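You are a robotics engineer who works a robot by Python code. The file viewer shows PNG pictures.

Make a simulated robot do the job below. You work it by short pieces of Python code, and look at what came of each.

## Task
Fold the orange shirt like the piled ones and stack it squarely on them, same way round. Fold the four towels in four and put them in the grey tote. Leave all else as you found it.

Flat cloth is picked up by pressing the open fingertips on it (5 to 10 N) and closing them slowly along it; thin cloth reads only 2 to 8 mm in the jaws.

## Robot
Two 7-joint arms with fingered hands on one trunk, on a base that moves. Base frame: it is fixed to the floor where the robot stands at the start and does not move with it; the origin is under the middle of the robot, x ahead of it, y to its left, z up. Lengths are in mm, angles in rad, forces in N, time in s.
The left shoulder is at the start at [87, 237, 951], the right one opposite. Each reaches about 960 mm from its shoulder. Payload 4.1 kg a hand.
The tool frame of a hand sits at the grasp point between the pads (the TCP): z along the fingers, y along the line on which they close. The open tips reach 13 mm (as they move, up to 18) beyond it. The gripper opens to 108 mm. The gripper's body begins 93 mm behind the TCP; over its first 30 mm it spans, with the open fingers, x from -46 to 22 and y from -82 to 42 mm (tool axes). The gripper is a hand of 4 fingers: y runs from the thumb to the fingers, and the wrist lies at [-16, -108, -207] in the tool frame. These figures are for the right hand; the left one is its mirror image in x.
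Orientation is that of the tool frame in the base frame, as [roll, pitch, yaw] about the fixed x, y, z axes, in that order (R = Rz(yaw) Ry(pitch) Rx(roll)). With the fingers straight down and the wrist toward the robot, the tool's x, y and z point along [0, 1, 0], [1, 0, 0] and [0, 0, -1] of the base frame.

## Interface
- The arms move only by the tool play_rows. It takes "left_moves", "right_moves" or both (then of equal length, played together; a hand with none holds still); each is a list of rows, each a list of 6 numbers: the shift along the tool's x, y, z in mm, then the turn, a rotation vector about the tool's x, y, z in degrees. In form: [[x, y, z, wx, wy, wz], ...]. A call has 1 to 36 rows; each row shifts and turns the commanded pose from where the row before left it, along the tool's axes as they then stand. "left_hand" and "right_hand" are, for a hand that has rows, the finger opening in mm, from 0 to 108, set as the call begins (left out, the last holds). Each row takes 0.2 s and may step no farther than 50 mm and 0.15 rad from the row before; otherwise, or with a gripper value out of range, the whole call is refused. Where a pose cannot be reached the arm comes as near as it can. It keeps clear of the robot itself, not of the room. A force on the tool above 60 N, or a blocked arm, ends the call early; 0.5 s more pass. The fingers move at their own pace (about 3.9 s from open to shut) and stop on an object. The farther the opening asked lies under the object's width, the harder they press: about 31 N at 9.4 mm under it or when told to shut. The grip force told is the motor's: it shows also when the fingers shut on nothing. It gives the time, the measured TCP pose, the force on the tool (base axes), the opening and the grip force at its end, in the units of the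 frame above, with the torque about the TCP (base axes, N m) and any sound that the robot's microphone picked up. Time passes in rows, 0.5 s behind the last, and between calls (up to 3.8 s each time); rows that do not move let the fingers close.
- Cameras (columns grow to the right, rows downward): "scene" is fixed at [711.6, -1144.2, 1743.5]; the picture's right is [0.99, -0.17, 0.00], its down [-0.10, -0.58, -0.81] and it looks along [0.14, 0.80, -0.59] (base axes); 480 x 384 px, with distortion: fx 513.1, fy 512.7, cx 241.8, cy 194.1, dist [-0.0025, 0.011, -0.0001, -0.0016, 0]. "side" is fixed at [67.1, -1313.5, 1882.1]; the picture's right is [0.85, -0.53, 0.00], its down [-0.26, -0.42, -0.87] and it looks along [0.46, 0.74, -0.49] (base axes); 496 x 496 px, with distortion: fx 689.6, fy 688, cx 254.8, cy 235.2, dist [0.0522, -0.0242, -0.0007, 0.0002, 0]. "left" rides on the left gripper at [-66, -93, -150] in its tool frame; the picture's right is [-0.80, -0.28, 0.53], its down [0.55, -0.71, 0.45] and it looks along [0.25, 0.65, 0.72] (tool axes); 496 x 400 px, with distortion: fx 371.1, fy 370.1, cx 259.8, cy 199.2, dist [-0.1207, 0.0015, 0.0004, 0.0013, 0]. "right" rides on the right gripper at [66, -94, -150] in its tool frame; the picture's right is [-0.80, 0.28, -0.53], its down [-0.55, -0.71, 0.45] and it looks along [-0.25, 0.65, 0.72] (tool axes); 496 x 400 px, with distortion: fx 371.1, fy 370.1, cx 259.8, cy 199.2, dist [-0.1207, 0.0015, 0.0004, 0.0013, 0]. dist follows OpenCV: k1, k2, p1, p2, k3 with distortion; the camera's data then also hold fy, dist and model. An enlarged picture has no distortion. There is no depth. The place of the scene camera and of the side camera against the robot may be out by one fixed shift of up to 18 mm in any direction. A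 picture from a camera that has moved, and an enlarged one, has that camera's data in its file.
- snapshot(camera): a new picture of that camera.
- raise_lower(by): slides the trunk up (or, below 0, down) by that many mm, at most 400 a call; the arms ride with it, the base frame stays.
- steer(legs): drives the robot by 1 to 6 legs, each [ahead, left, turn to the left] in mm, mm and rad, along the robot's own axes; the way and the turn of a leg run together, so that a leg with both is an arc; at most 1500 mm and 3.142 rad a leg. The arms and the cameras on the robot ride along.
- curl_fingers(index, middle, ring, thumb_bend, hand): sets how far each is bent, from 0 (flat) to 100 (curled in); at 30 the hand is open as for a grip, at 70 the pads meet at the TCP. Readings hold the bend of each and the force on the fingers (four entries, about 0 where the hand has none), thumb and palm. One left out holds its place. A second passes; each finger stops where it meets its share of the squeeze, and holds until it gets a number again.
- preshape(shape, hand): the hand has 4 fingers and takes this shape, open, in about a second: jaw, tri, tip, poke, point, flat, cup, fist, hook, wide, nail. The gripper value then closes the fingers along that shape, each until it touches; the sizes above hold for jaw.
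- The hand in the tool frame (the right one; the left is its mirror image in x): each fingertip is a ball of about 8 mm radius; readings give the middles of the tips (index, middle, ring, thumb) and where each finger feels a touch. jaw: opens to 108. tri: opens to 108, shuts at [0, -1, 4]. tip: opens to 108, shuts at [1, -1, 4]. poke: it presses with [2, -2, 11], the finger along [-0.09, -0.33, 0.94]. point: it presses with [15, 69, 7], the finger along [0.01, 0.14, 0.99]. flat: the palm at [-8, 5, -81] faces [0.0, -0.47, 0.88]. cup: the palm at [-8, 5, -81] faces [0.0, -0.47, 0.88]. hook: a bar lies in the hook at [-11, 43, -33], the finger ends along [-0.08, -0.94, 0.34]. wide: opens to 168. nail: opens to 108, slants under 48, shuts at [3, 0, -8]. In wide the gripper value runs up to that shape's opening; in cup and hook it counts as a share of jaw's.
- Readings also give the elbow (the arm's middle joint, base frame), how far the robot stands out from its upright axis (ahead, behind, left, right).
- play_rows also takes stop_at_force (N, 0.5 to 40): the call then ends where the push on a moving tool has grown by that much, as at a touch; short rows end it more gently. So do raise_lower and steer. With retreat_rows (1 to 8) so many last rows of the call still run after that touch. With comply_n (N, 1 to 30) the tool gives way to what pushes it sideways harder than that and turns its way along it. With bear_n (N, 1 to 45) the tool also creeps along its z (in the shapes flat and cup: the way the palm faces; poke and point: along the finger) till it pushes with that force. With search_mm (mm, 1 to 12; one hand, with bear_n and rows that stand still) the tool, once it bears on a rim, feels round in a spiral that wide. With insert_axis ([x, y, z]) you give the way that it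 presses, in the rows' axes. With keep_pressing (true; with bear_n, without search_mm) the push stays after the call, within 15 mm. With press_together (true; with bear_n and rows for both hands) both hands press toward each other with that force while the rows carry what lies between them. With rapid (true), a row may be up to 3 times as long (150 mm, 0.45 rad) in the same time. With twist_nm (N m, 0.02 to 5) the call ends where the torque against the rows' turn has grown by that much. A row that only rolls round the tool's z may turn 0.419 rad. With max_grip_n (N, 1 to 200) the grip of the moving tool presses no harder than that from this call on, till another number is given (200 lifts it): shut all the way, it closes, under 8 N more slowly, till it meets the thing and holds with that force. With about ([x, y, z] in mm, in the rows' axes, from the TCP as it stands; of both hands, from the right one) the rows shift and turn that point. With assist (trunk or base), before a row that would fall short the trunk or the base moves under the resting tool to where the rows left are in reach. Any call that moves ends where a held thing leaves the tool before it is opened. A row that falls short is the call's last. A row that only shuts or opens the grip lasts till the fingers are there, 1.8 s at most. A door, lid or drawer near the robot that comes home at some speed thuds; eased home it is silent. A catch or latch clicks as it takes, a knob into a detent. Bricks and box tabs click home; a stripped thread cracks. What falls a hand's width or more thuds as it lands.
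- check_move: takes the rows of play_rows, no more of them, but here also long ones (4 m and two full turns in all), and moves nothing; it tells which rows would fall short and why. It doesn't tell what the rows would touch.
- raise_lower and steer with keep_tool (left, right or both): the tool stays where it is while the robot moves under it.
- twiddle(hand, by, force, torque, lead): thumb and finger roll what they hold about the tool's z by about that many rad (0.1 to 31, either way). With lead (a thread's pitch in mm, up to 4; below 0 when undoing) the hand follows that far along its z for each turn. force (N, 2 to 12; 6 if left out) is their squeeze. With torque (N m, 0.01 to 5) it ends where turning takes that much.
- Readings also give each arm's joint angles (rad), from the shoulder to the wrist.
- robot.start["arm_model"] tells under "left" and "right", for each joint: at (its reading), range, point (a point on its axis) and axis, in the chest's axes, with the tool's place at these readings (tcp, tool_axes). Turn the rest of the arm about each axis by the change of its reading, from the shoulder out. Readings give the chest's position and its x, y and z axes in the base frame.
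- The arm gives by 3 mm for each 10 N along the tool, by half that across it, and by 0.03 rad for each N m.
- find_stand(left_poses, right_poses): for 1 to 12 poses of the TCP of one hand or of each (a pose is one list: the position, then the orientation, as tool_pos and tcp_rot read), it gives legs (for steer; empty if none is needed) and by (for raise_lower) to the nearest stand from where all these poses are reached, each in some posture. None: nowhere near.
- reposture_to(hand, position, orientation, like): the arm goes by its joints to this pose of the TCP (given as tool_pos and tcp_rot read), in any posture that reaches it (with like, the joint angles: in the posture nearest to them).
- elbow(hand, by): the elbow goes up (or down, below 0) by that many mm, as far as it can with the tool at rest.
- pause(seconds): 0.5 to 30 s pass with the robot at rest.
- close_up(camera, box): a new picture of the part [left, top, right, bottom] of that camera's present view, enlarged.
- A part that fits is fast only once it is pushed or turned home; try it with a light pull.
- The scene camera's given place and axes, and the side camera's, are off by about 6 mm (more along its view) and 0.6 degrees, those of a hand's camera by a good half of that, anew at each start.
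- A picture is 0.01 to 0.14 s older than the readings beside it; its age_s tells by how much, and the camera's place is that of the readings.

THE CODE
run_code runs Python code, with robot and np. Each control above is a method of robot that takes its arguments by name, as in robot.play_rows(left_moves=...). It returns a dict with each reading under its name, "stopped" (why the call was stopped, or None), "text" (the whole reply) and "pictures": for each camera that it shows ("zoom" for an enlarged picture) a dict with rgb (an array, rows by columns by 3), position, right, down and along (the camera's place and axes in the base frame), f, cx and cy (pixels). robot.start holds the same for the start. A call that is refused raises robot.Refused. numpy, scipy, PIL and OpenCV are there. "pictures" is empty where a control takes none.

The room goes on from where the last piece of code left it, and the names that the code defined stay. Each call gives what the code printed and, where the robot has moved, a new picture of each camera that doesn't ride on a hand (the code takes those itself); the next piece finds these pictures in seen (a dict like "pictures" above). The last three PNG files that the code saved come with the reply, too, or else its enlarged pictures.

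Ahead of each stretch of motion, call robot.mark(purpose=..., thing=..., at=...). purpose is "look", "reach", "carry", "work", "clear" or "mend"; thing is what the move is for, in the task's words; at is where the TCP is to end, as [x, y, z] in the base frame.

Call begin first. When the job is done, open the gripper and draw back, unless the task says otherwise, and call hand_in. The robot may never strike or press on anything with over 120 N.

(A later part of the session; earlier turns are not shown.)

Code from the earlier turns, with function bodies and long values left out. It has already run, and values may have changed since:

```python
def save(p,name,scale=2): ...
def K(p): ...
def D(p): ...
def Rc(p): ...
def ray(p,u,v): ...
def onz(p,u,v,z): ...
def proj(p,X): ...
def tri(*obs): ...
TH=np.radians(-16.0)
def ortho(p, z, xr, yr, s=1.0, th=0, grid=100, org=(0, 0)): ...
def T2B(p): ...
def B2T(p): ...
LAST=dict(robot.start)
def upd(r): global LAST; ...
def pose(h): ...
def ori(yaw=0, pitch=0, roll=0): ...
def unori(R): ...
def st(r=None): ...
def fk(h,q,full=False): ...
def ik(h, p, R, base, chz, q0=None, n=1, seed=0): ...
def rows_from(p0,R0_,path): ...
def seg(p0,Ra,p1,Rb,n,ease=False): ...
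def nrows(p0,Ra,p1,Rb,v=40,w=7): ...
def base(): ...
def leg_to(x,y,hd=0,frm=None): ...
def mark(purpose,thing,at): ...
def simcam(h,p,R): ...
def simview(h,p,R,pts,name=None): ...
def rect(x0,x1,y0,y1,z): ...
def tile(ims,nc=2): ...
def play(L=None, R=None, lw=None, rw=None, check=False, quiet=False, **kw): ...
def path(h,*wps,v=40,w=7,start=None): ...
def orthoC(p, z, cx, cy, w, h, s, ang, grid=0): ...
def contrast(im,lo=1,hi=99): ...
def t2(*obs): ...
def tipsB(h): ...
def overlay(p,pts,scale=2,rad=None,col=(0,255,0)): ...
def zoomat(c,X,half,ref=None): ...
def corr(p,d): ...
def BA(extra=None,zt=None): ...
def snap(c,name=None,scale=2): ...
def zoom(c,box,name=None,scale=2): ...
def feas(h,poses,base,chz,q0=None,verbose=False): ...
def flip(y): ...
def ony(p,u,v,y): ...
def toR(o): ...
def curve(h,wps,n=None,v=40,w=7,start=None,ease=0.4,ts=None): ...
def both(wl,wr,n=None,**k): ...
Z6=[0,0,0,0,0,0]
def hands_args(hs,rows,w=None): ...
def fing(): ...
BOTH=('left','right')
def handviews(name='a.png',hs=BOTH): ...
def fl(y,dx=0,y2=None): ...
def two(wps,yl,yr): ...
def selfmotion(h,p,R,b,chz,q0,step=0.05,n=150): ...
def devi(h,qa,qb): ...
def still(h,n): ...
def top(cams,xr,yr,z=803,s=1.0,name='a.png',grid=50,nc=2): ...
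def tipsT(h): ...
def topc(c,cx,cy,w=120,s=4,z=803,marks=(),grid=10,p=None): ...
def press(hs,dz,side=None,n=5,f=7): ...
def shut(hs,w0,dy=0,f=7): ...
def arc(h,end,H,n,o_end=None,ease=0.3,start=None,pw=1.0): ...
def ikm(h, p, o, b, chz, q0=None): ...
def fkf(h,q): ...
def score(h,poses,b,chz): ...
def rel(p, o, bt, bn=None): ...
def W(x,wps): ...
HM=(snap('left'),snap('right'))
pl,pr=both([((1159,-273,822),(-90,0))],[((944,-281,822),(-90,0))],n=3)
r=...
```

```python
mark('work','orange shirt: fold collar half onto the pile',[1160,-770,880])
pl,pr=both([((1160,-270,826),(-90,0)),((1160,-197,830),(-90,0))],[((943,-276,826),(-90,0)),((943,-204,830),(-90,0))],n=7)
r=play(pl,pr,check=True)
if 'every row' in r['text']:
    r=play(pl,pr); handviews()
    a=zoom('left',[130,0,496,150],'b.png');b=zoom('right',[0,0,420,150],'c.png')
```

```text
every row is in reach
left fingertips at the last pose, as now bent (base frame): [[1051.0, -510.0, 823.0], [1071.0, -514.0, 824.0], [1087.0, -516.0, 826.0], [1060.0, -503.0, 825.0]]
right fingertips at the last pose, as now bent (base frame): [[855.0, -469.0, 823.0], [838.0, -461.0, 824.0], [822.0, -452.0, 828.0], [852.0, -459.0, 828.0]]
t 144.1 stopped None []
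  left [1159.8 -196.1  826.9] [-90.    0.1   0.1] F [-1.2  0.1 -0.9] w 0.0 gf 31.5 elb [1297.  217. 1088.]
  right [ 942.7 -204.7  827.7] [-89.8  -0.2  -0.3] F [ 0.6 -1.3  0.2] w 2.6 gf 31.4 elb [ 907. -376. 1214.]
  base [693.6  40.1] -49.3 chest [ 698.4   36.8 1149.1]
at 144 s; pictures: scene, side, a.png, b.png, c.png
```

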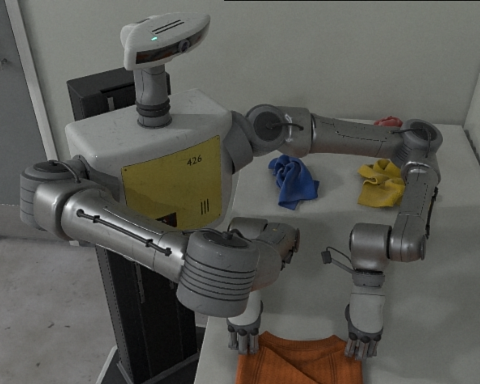

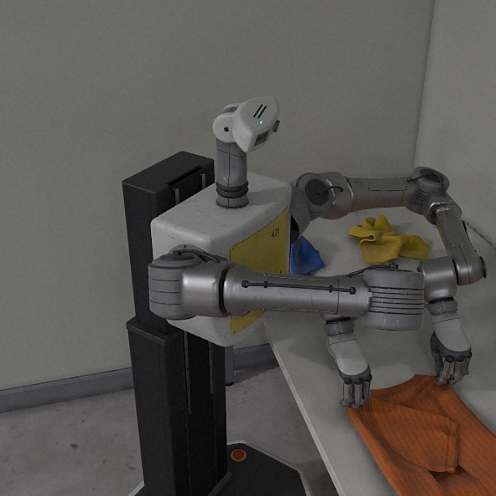

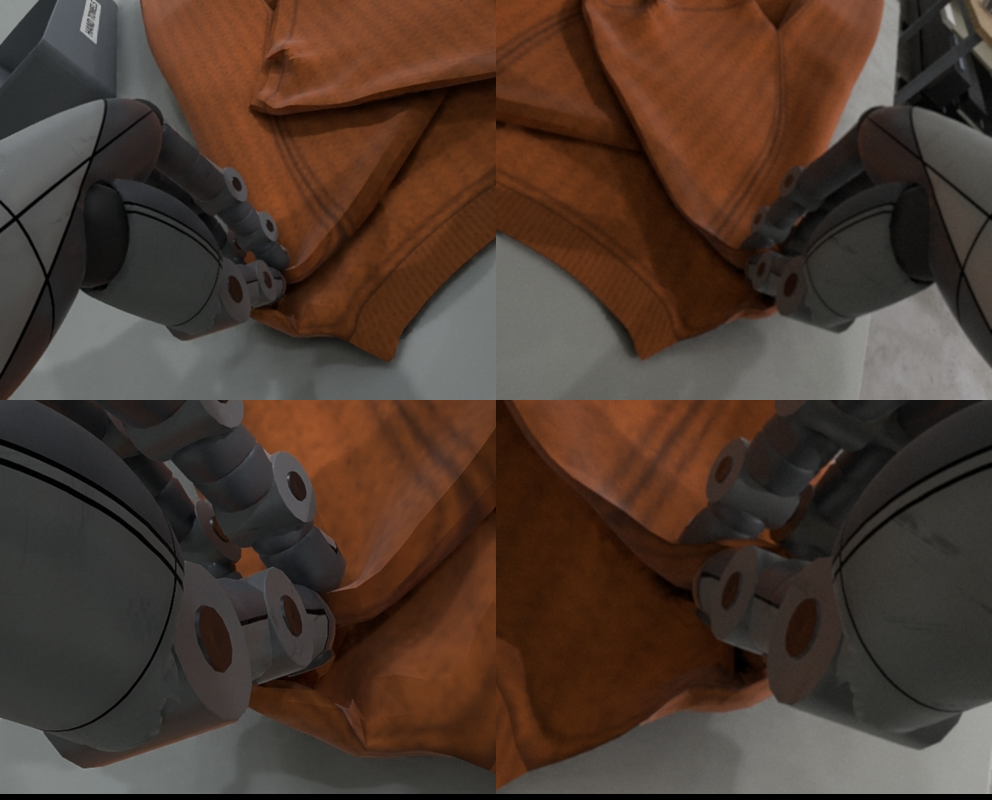

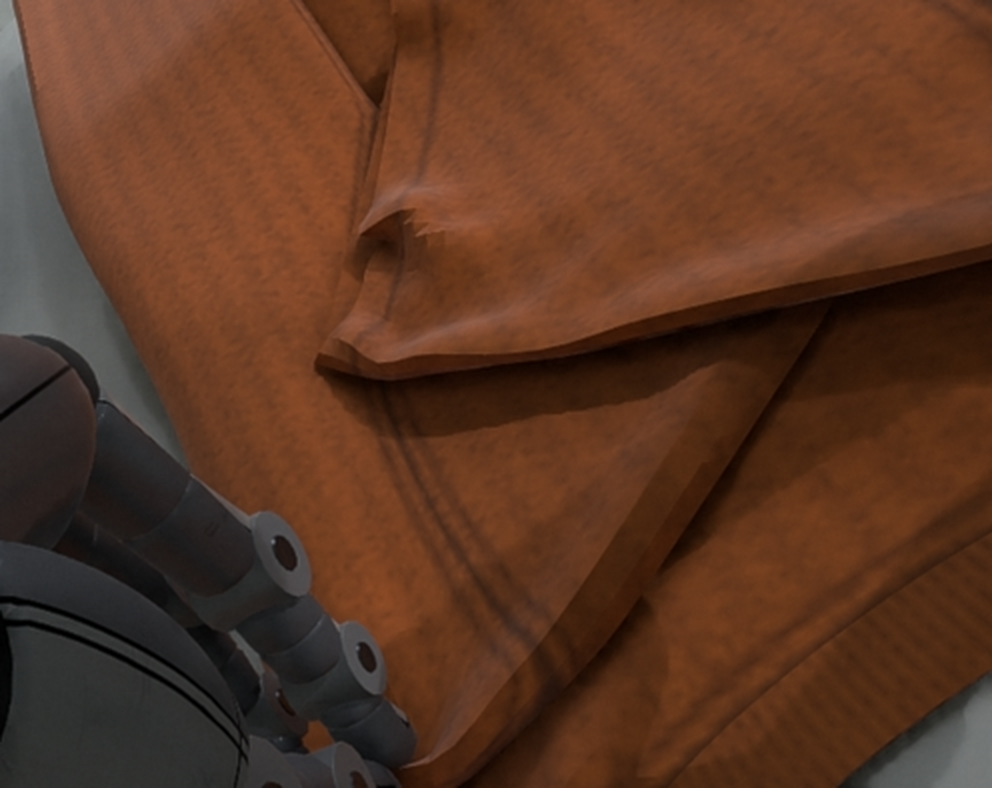

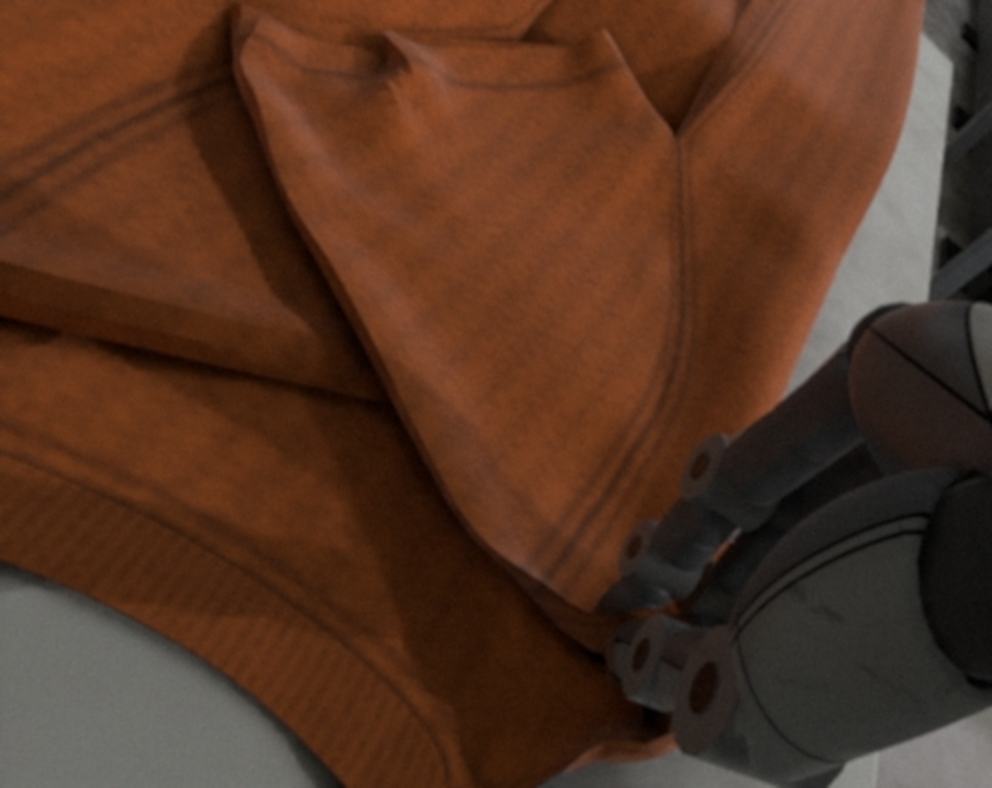

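```python
pl,pr=both([((1160,-204,866),(-90,22))],[((943,-210,866),(-90,3))],n=5)
r=play(pl,pr,check=True)
if 'every row' in r['text']:
    r=play(pl,pr); handviews()
    a=zoom('left',[130,0,496,200],'b.png'); ortho(a,850,(860,1240),(-900,-400),1.6,TH,20).save('c.png')
```

```text
every row is in reach
left fingertips at the last pose, as now bent (base frame): [[1049.0, -519.0, 864.0], [1068.0, -522.0, 864.0], [1085.0, -524.0, 866.0], [1058.0, -511.0, 862.0]]
right fingertips at the last pose, as now bent (base frame): [[854.0, -475.0, 861.0], [837.0, -466.0, 863.0], [820.0, -457.0, 866.0], [851.0, -464.0, 867.0]]
t 145.6 stopped None []
  left [1160.8 -203.8  866.1] [-90.1  22.1   0. ] F [-2.4  0.3 -1.9] w 0.0 gf 31.0 elb [1276.  284. 1094.]
  right [ 943.3 -210.   865.9] [-90.3   2.6  -0.1] F [-0.6 -1.7  0.1] w 2.6 gf 31.4 elb [ 904. -372. 1243.]
  base [693.6  40.1] -49.3 chest [ 698.4   37.3 1149.1]
at 146 s; pictures: scene, side, a.png, b.png, c.png
```

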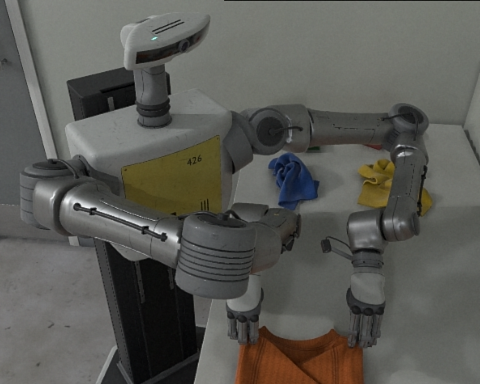

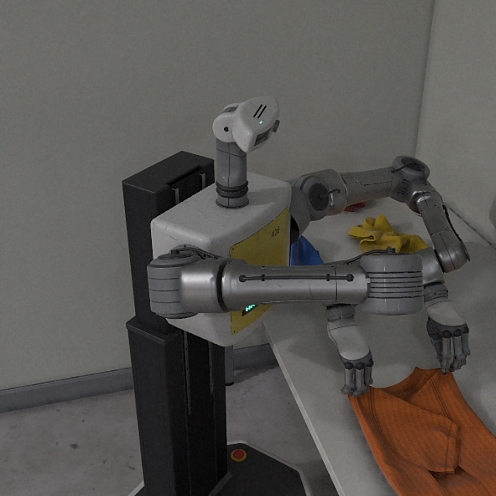

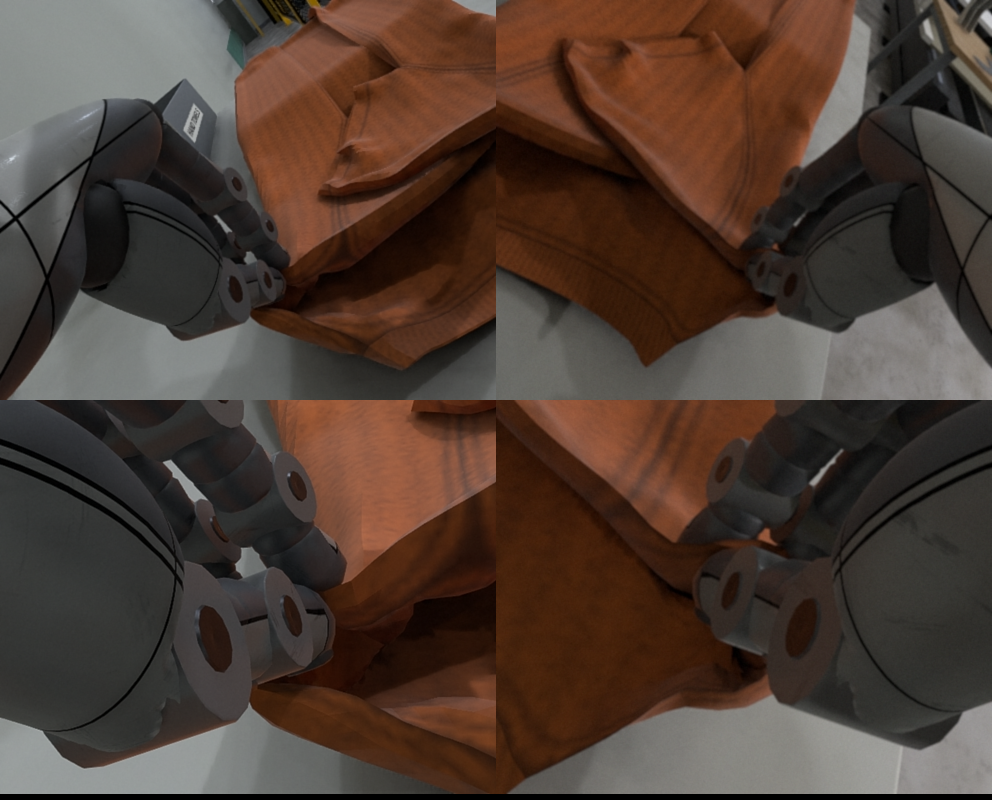

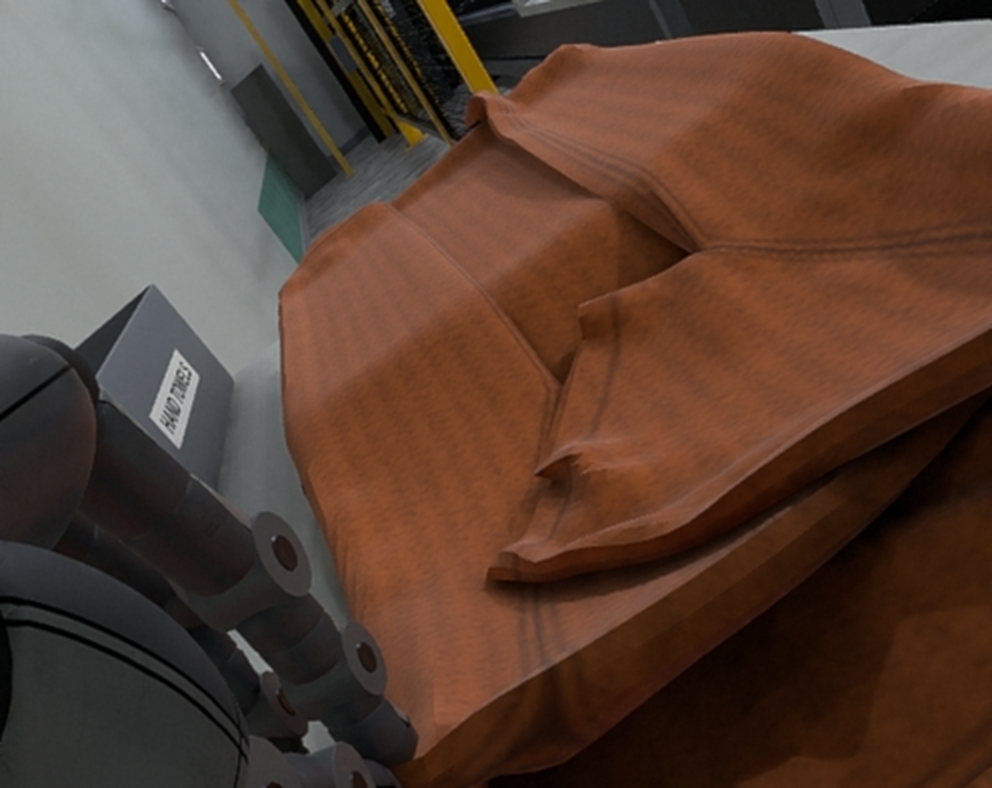

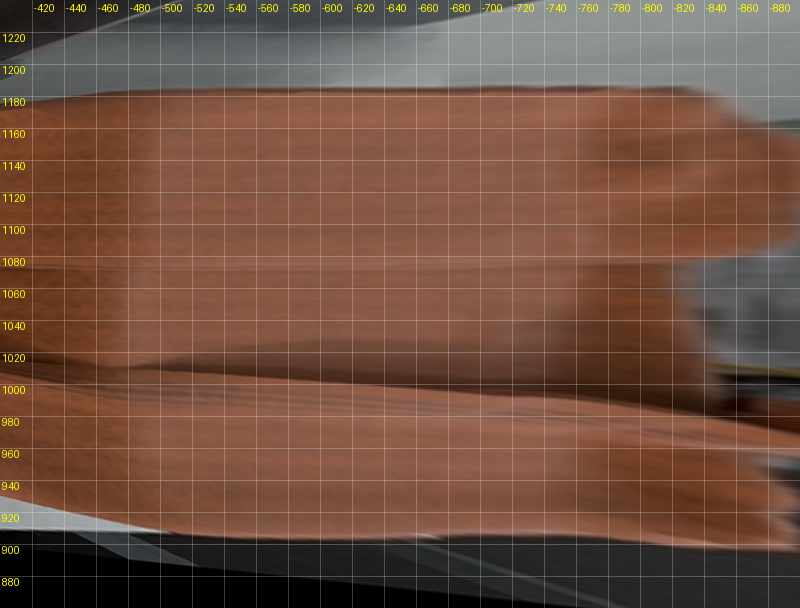

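```python
pl,pr=both([((1160,-235,888),(-90,8)),((1160,-290,888),(-90,-10)),((1160,-345,876),(-90,-20))],[((942,-241,888),(-90,0)),((942,-296,888),(-90,-12)),((942,-351,876),(-90,-20))],v=22,w=5)
r=play(pl,pr,check=True)
if 'every row' in r['text']:
    r=play(pl,pr); handviews()
    zoom('side',[330,340,496,496],'b.png');zoom('scene',[200,260,400,384],'c.png')
```

```text
every row is in reach
left fingertips at the last pose, as now bent (base frame): [[1010.0, -652.0, 870.0], [1030.0, -656.0, 872.0], [1045.0, -659.0, 874.0], [1019.0, -646.0, 876.0]]
right fingertips at the last pose, as now bent (base frame): [[815.0, -608.0, 868.0], [797.0, -600.0, 871.0], [781.0, -592.0, 875.0], [811.0, -599.0, 877.0]]
t 148.5 stopped None []
  left [1159.4 -344.2  875.8] [-90.1 -20.   -0.1] F [-0.4  1.  -1.9] w 0.0 gf 31.3 elb [1.29e+03 1.00e+00 1.10e+03]
  right [ 941.5 -351.1  876.9] [-89.7 -19.7   0.2] F [-0.4 -1.1  1.5] w 2.2 gf 31.2 elb [ 712. -532. 1252.]
  base [693.6  40.1] -49.3 chest [ 697.9   35.2 1149.1]
at 149 s; pictures: scene, side, a.png, b.png, c.png
```

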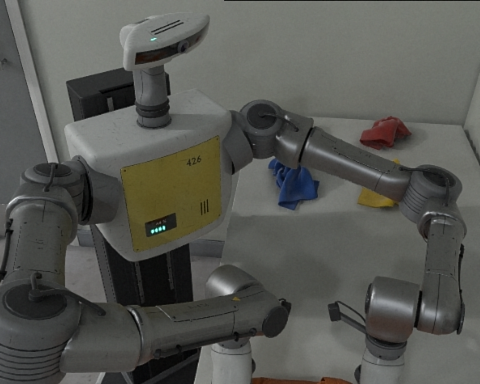

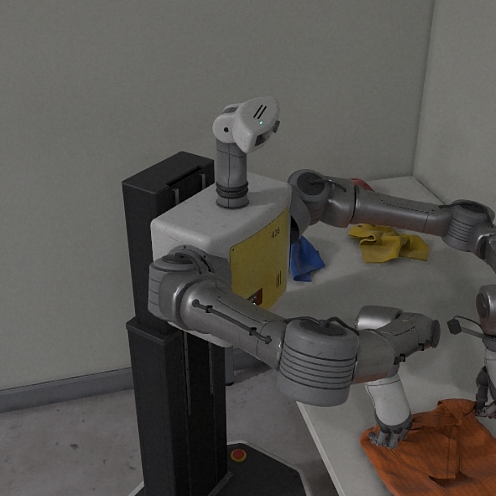

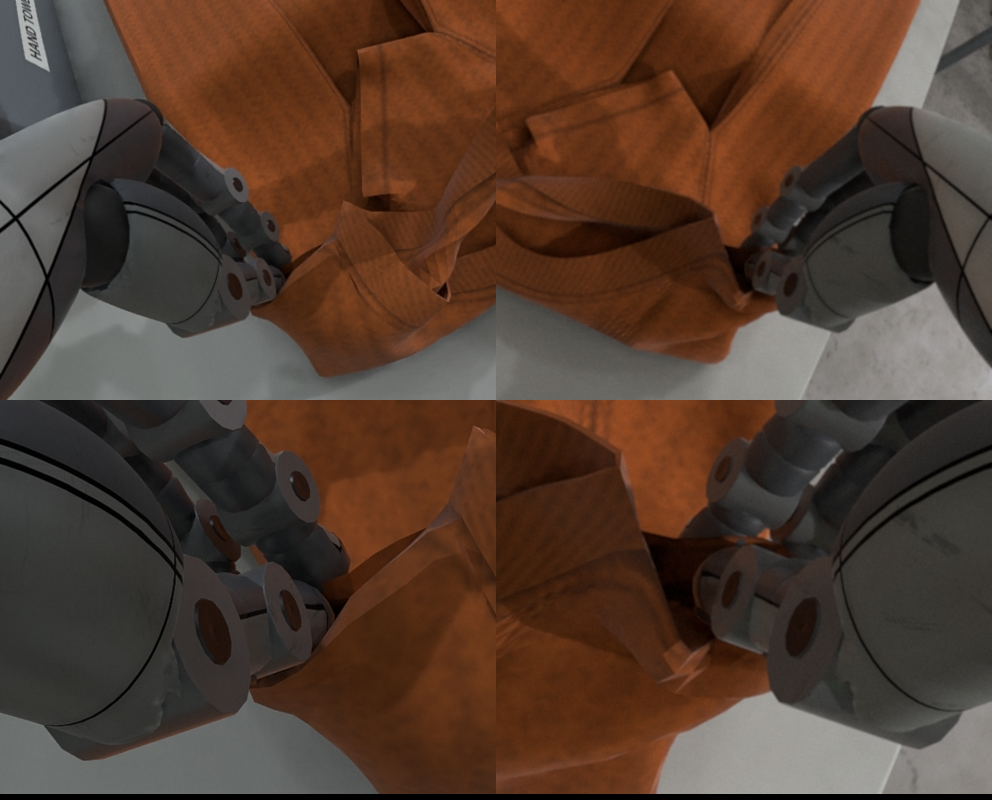

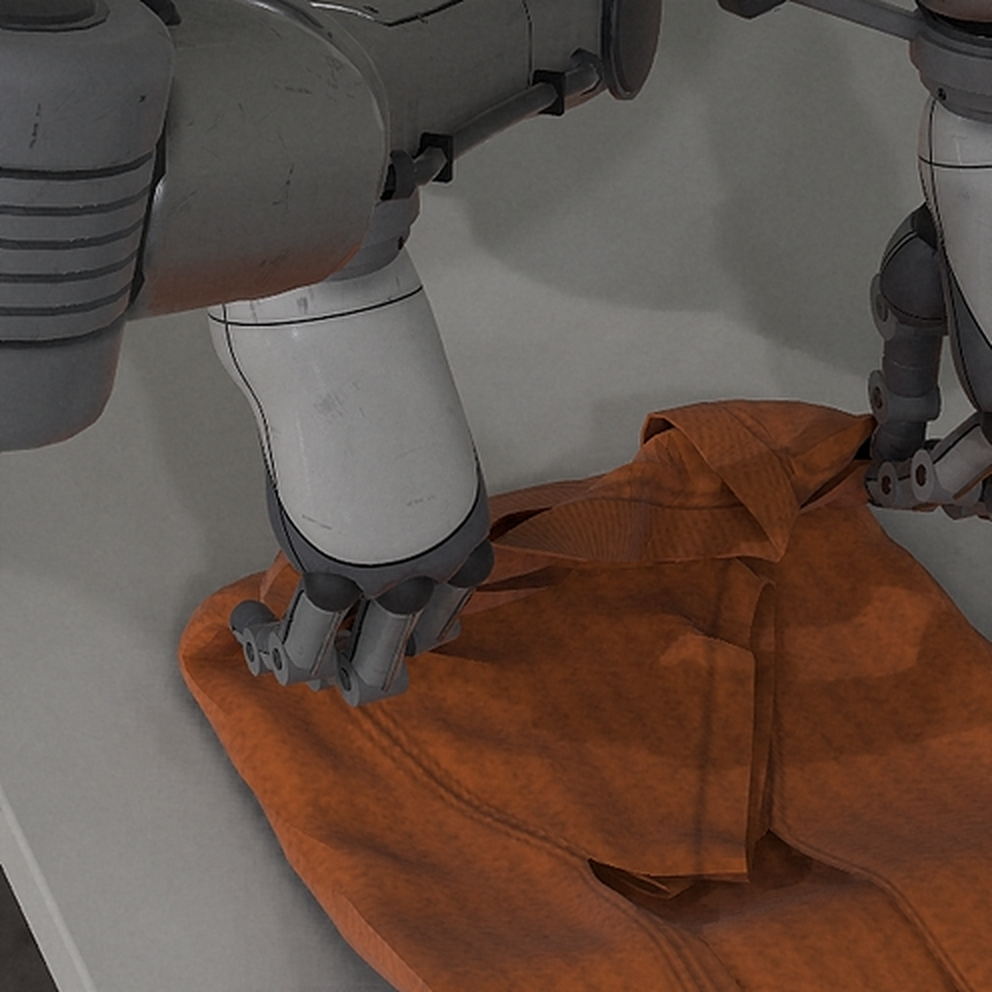

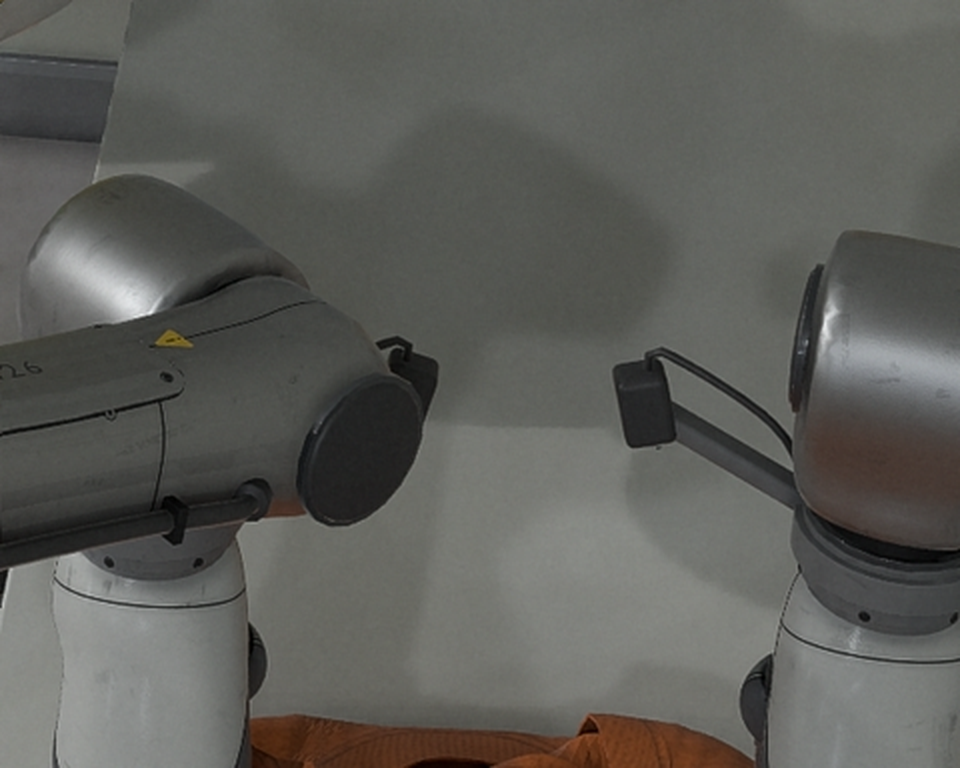

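```python
pl,pr=both([((1166,-362,906),(-90,-20))],[((936,-368,906),(-90,-20))],n=3)
r=play(pl,pr,check=True)
if 'every row' in r['text']:
    r=play(pl,pr)
    b=base(); r=robot.steer(legs=[leg_to(b[0],b[1]-290,b[2])]); st(r); handviews()
    zoom('side',[330,340,496,496],'b.png')
```

```text
every row is in reach
left fingertips at the last pose, as now bent (base frame): [[1010.0, -672.0, 900.0], [1031.0, -675.0, 902.0], [1047.0, -678.0, 905.0], [1020.0, -665.0, 905.0]]
right fingertips at the last pose, as now bent (base frame): [[805.0, -623.0, 897.0], [787.0, -615.0, 900.0], [771.0, -607.0, 904.0], [801.0, -614.0, 906.0]]
t 149.8 stopped None []
  left [1165.6 -363.4  905.9] [-90.1 -19.9  -0.1] F [-0.2  1.1 -1.4] w 0.0 gf 30.6 elb [1287.  -15. 1116.]
  right [ 936.2 -367.6  906.2] [-89.7 -20.3   0.3] F [-0.3 -0.1  0.2] w 2.2 gf 31.3 elb [ 688. -537. 1270.]
  base [693.6  40.1] -49.3 chest [ 697.5   34.5 1149.1]
t 152.7 stopped None []
  left [1168.9 -647.   906.2] [-89.7 -20.1   0.3] F [ 0.2  1.6 -1.6] w 0.0 gf 31.0 elb [1289. -300. 1117.]
  right [ 939.4 -653.   905.8] [-89.6 -20.2   0.2] F [ 0.7 -0.9  0.2] w 2.2 gf 30.9 elb [ 691. -824. 1270.]
  base [ 697.1 -249.2] -49.3 chest [ 699.6 -251.2 1149.1]
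at 153 s; pictures: scene, side, a.png, b.png
```

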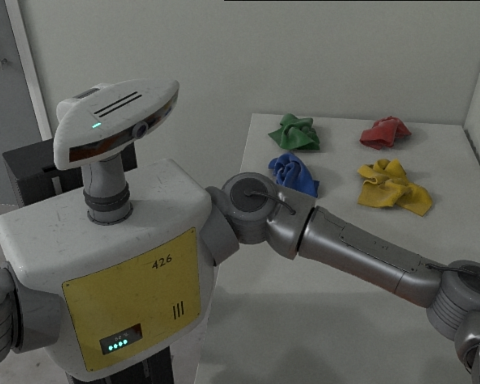

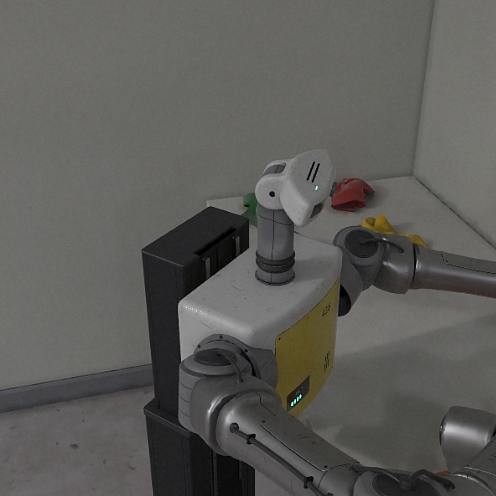

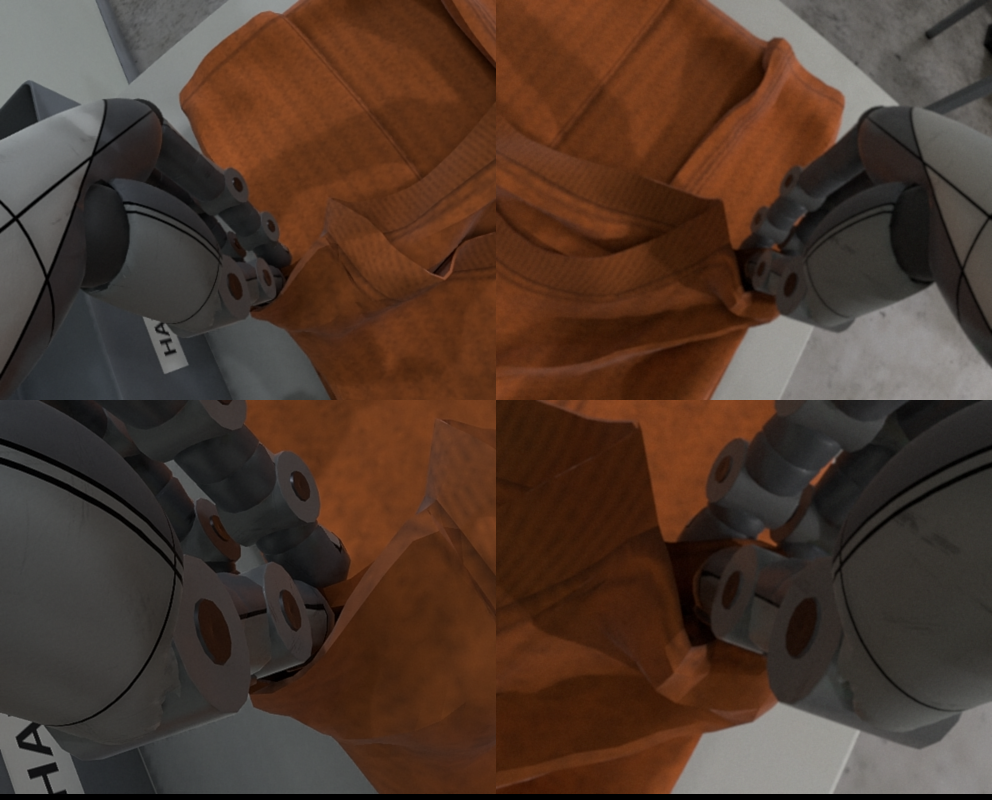

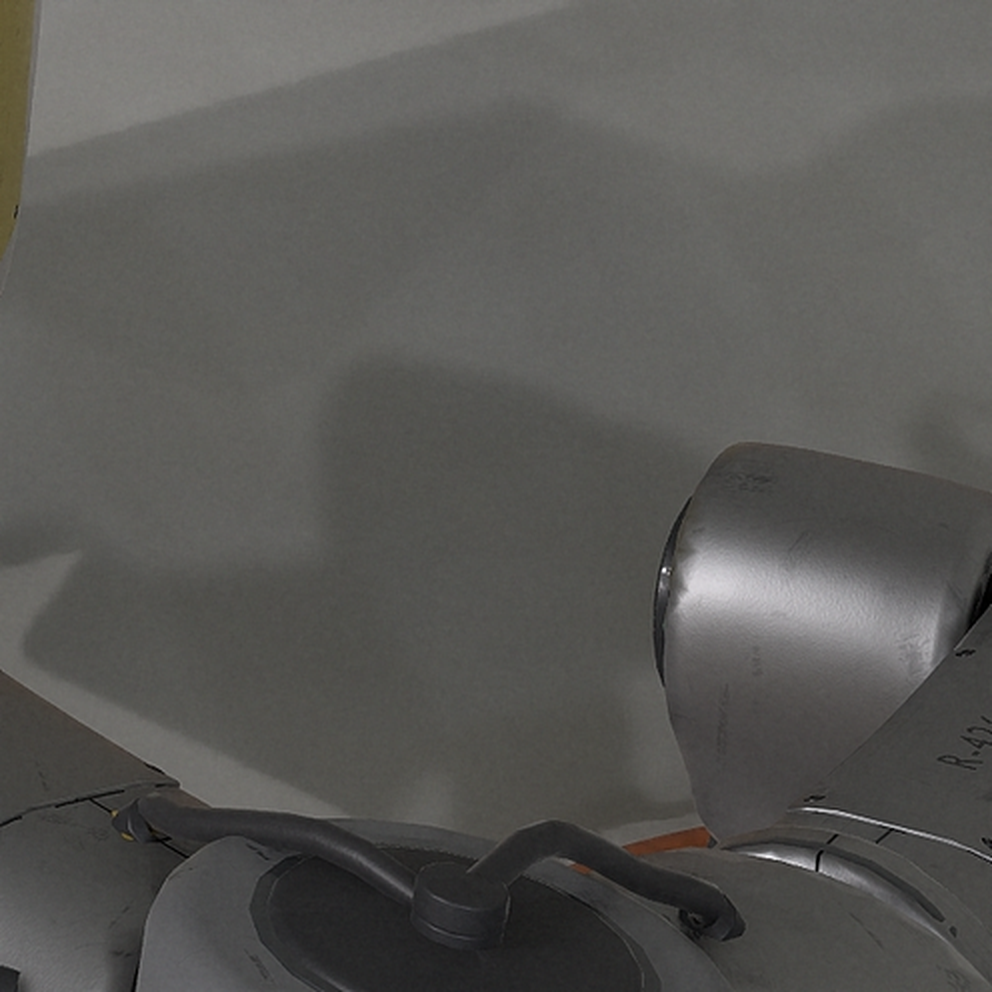

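```python
a=snap('left');b=snap('right')
tile([ortho(a,852,(880,1240),(-880,-560),1.8,TH,20),ortho(b,852,(880,1240),(-880,-560),1.8,TH,20)]).save('c.png')
save(a,'a.png');save(b,'b.png')
```

```text
at 153 s; pictures: c.png, a.png, b.png
```

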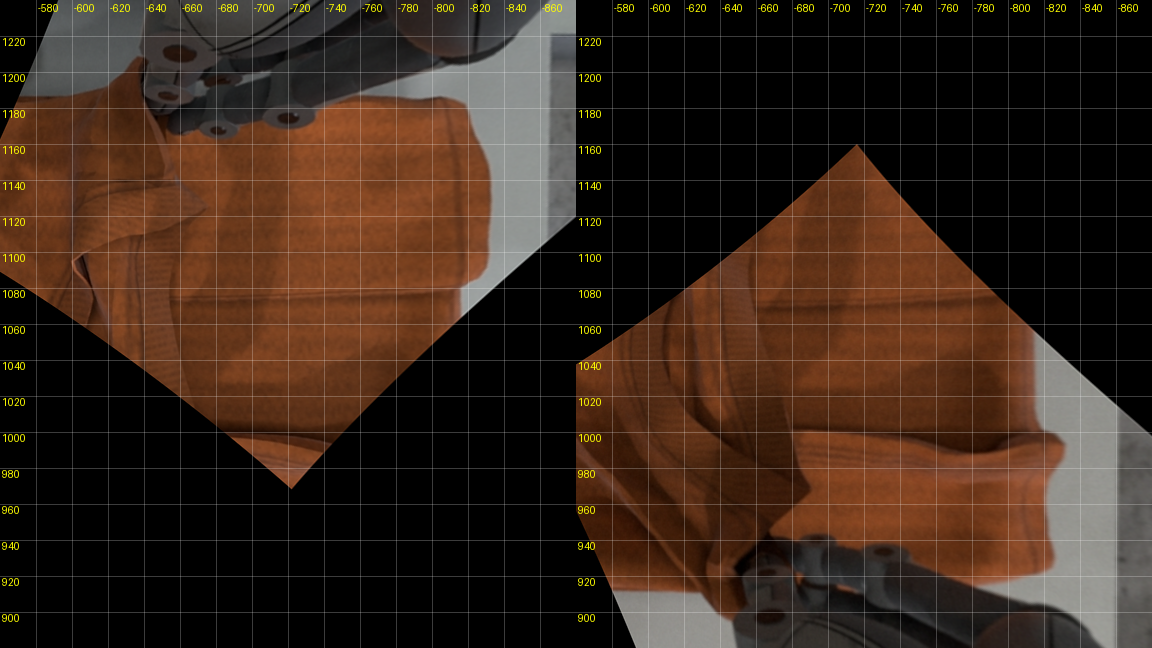

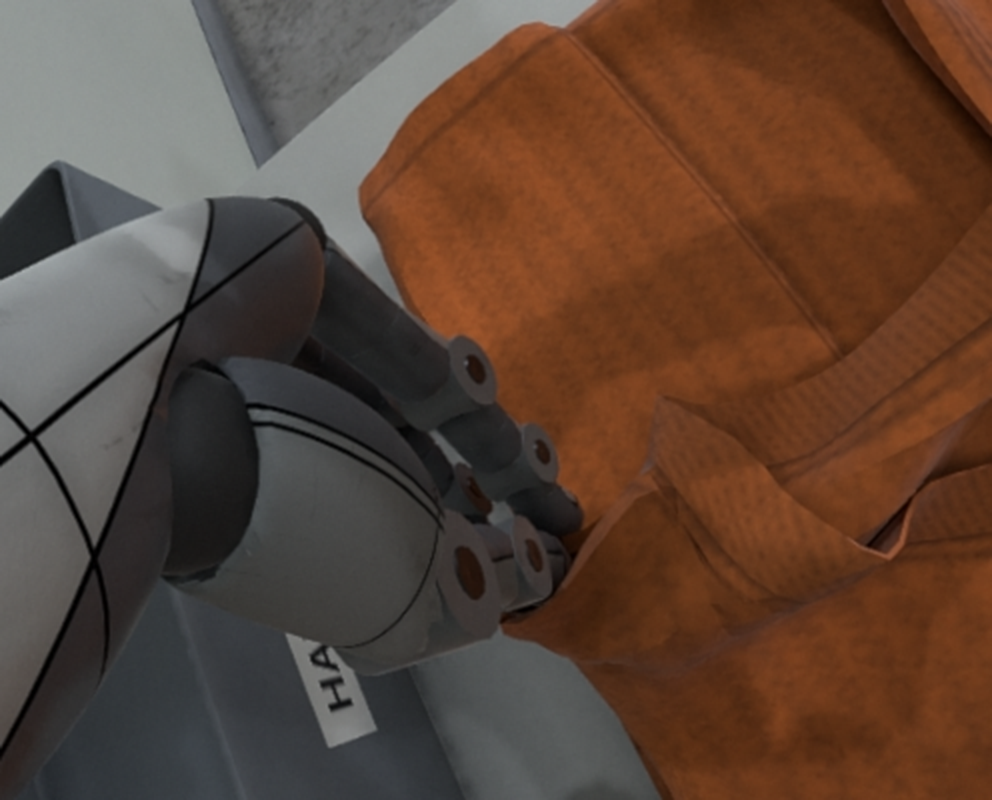

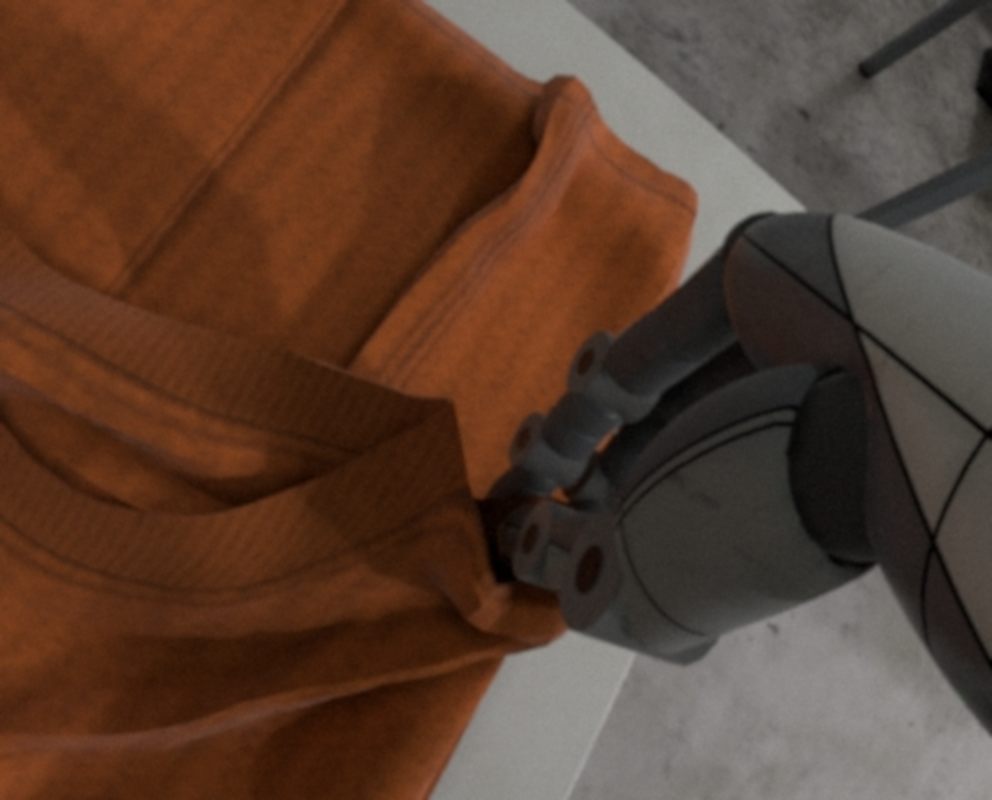

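```python
b=base(); r=robot.steer(legs=[leg_to(b[0]-2,b[1]-125,b[2])]); st(r)
pl,pr=both([((1168,-784,881),(-90,-20))],[((933,-790,881),(-90,-20))],n=4)
r=play(pl,pr,check=True)
if 'every row' in r['text']:
    r=play(pl,pr)
    a=snap('left','a.png');b=snap('right','b.png')
    tile([ortho(a,865,(880,1240),(-880,-640),1.8,TH,20),ortho(b,865,(880,1240),(-880,-640),1.8,TH,20)]).save('c.png')
```

```text
t 154.6 stopped None []
  left [1165.7 -771.3  906.3] [-89.8 -20.1   0.3] F [ 0.7  0.7 -1.3] w 0.0 gf 30.8 elb [1286. -424. 1117.]
  right [ 936.2 -777.2  905.9] [-89.6 -20.2   0.2] F [-1.1 -0.4  0.4] w 2.2 gf 31.3 elb [ 688. -948. 1270.]
  base [ 695.3 -374.6] -49.2 chest [ 696.6 -375.3 1149.1]
every row is in reach
left fingertips at the last pose, as now bent (base frame): [[896.0, -1077.0, 875.0], [917.0, -1081.0, 877.0], [933.0, -1084.0, 880.0], [906.0, -1071.0, 880.0]]
right fingertips at the last pose, as now bent (base frame): [[685.0, -1028.0, 872.0], [668.0, -1020.0, 875.0], [651.0, -1012.0, 880.0], [682.0, -1020.0, 881.0]]
t 156.0 stopped None []
  left [1167.8 -784.1  880.5] [-89.8 -20.2   0.3] F [ 0.7  1.6 -1.2] w 0.0 gf 31.3 elb [1280. -434. 1104.]
  right [ 933.  -790.1  880.6] [-90.1 -20.3   0.1] F [0.1 0.9 1.3] w 2.2 gf 31.5 elb [ 684. -952. 1254.]
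  base [ 695.3 -374.5] -49.2 chest [ 696.6 -375.8 1149.1]
at 156 s; pictures: scene, side, a.png, b.png, c.png
```

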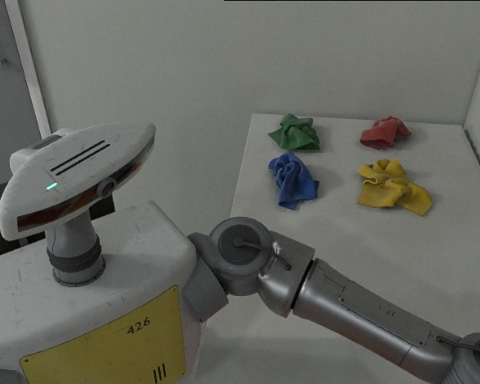

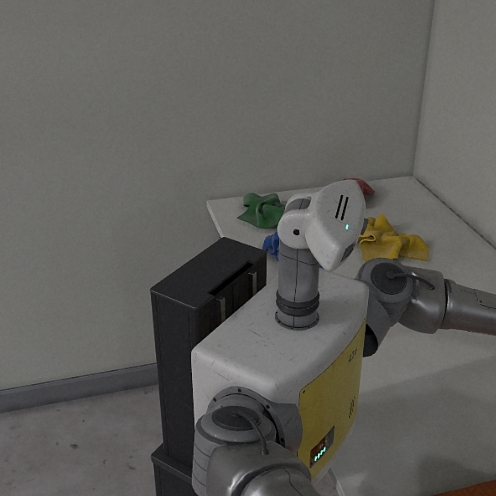

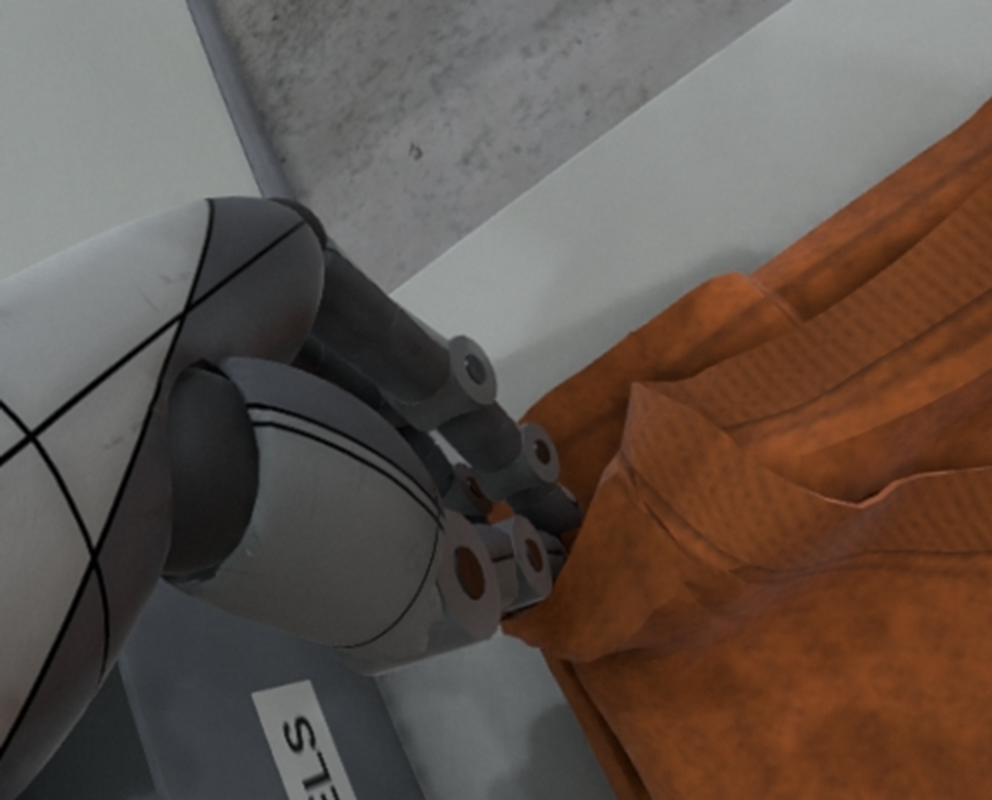

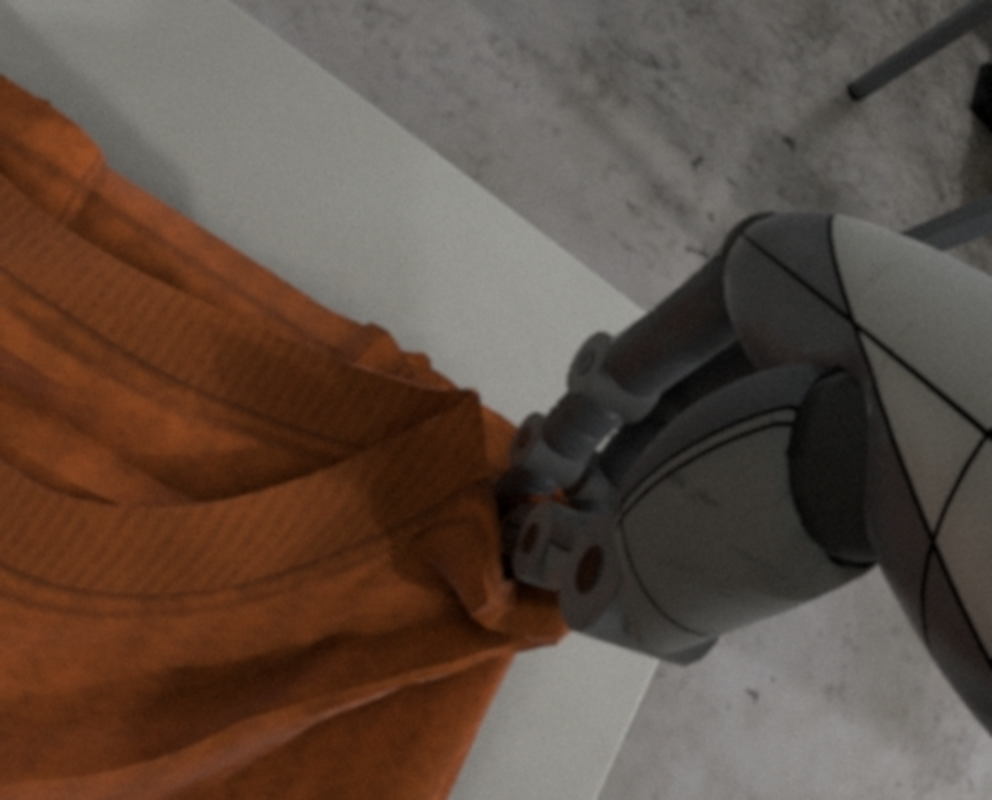

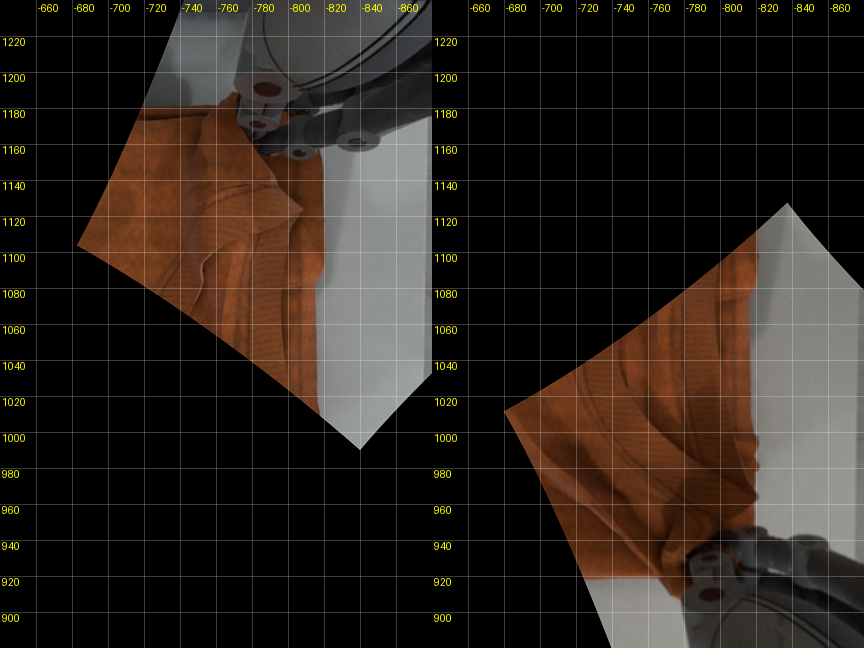

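```python
q=zoom('side',[376,376,496,496],'a.png')
g=q['rgb'].astype(int); m=(g[...,0]-g[...,2]>35)
for u in (220,260,320,380,440,490):
    vs=np.where(m[:,u])[0]
    if len(vs): print(u,vs.min(),[B2T(onz(q,u,vs.min(),z_)).round()[:2].tolist() for z_ in (835,855,870)])
```

```text
260 486 [[995.0, -488.0], [984.0, -502.0], [976.0, -513.0]]
320 471 [[1025.0, -488.0], [1013.0, -502.0], [1005.0, -513.0]]
380 455 [[1055.0, -487.0], [1043.0, -502.0], [1034.0, -513.0]]
440 438 [[1087.0, -486.0], [1074.0, -501.0], [1065.0, -511.0]]
490 426 [[1112.0, -486.0], [1099.0, -501.0], [1089.0, -512.0]]
at 156 s; pictures: a.png
```

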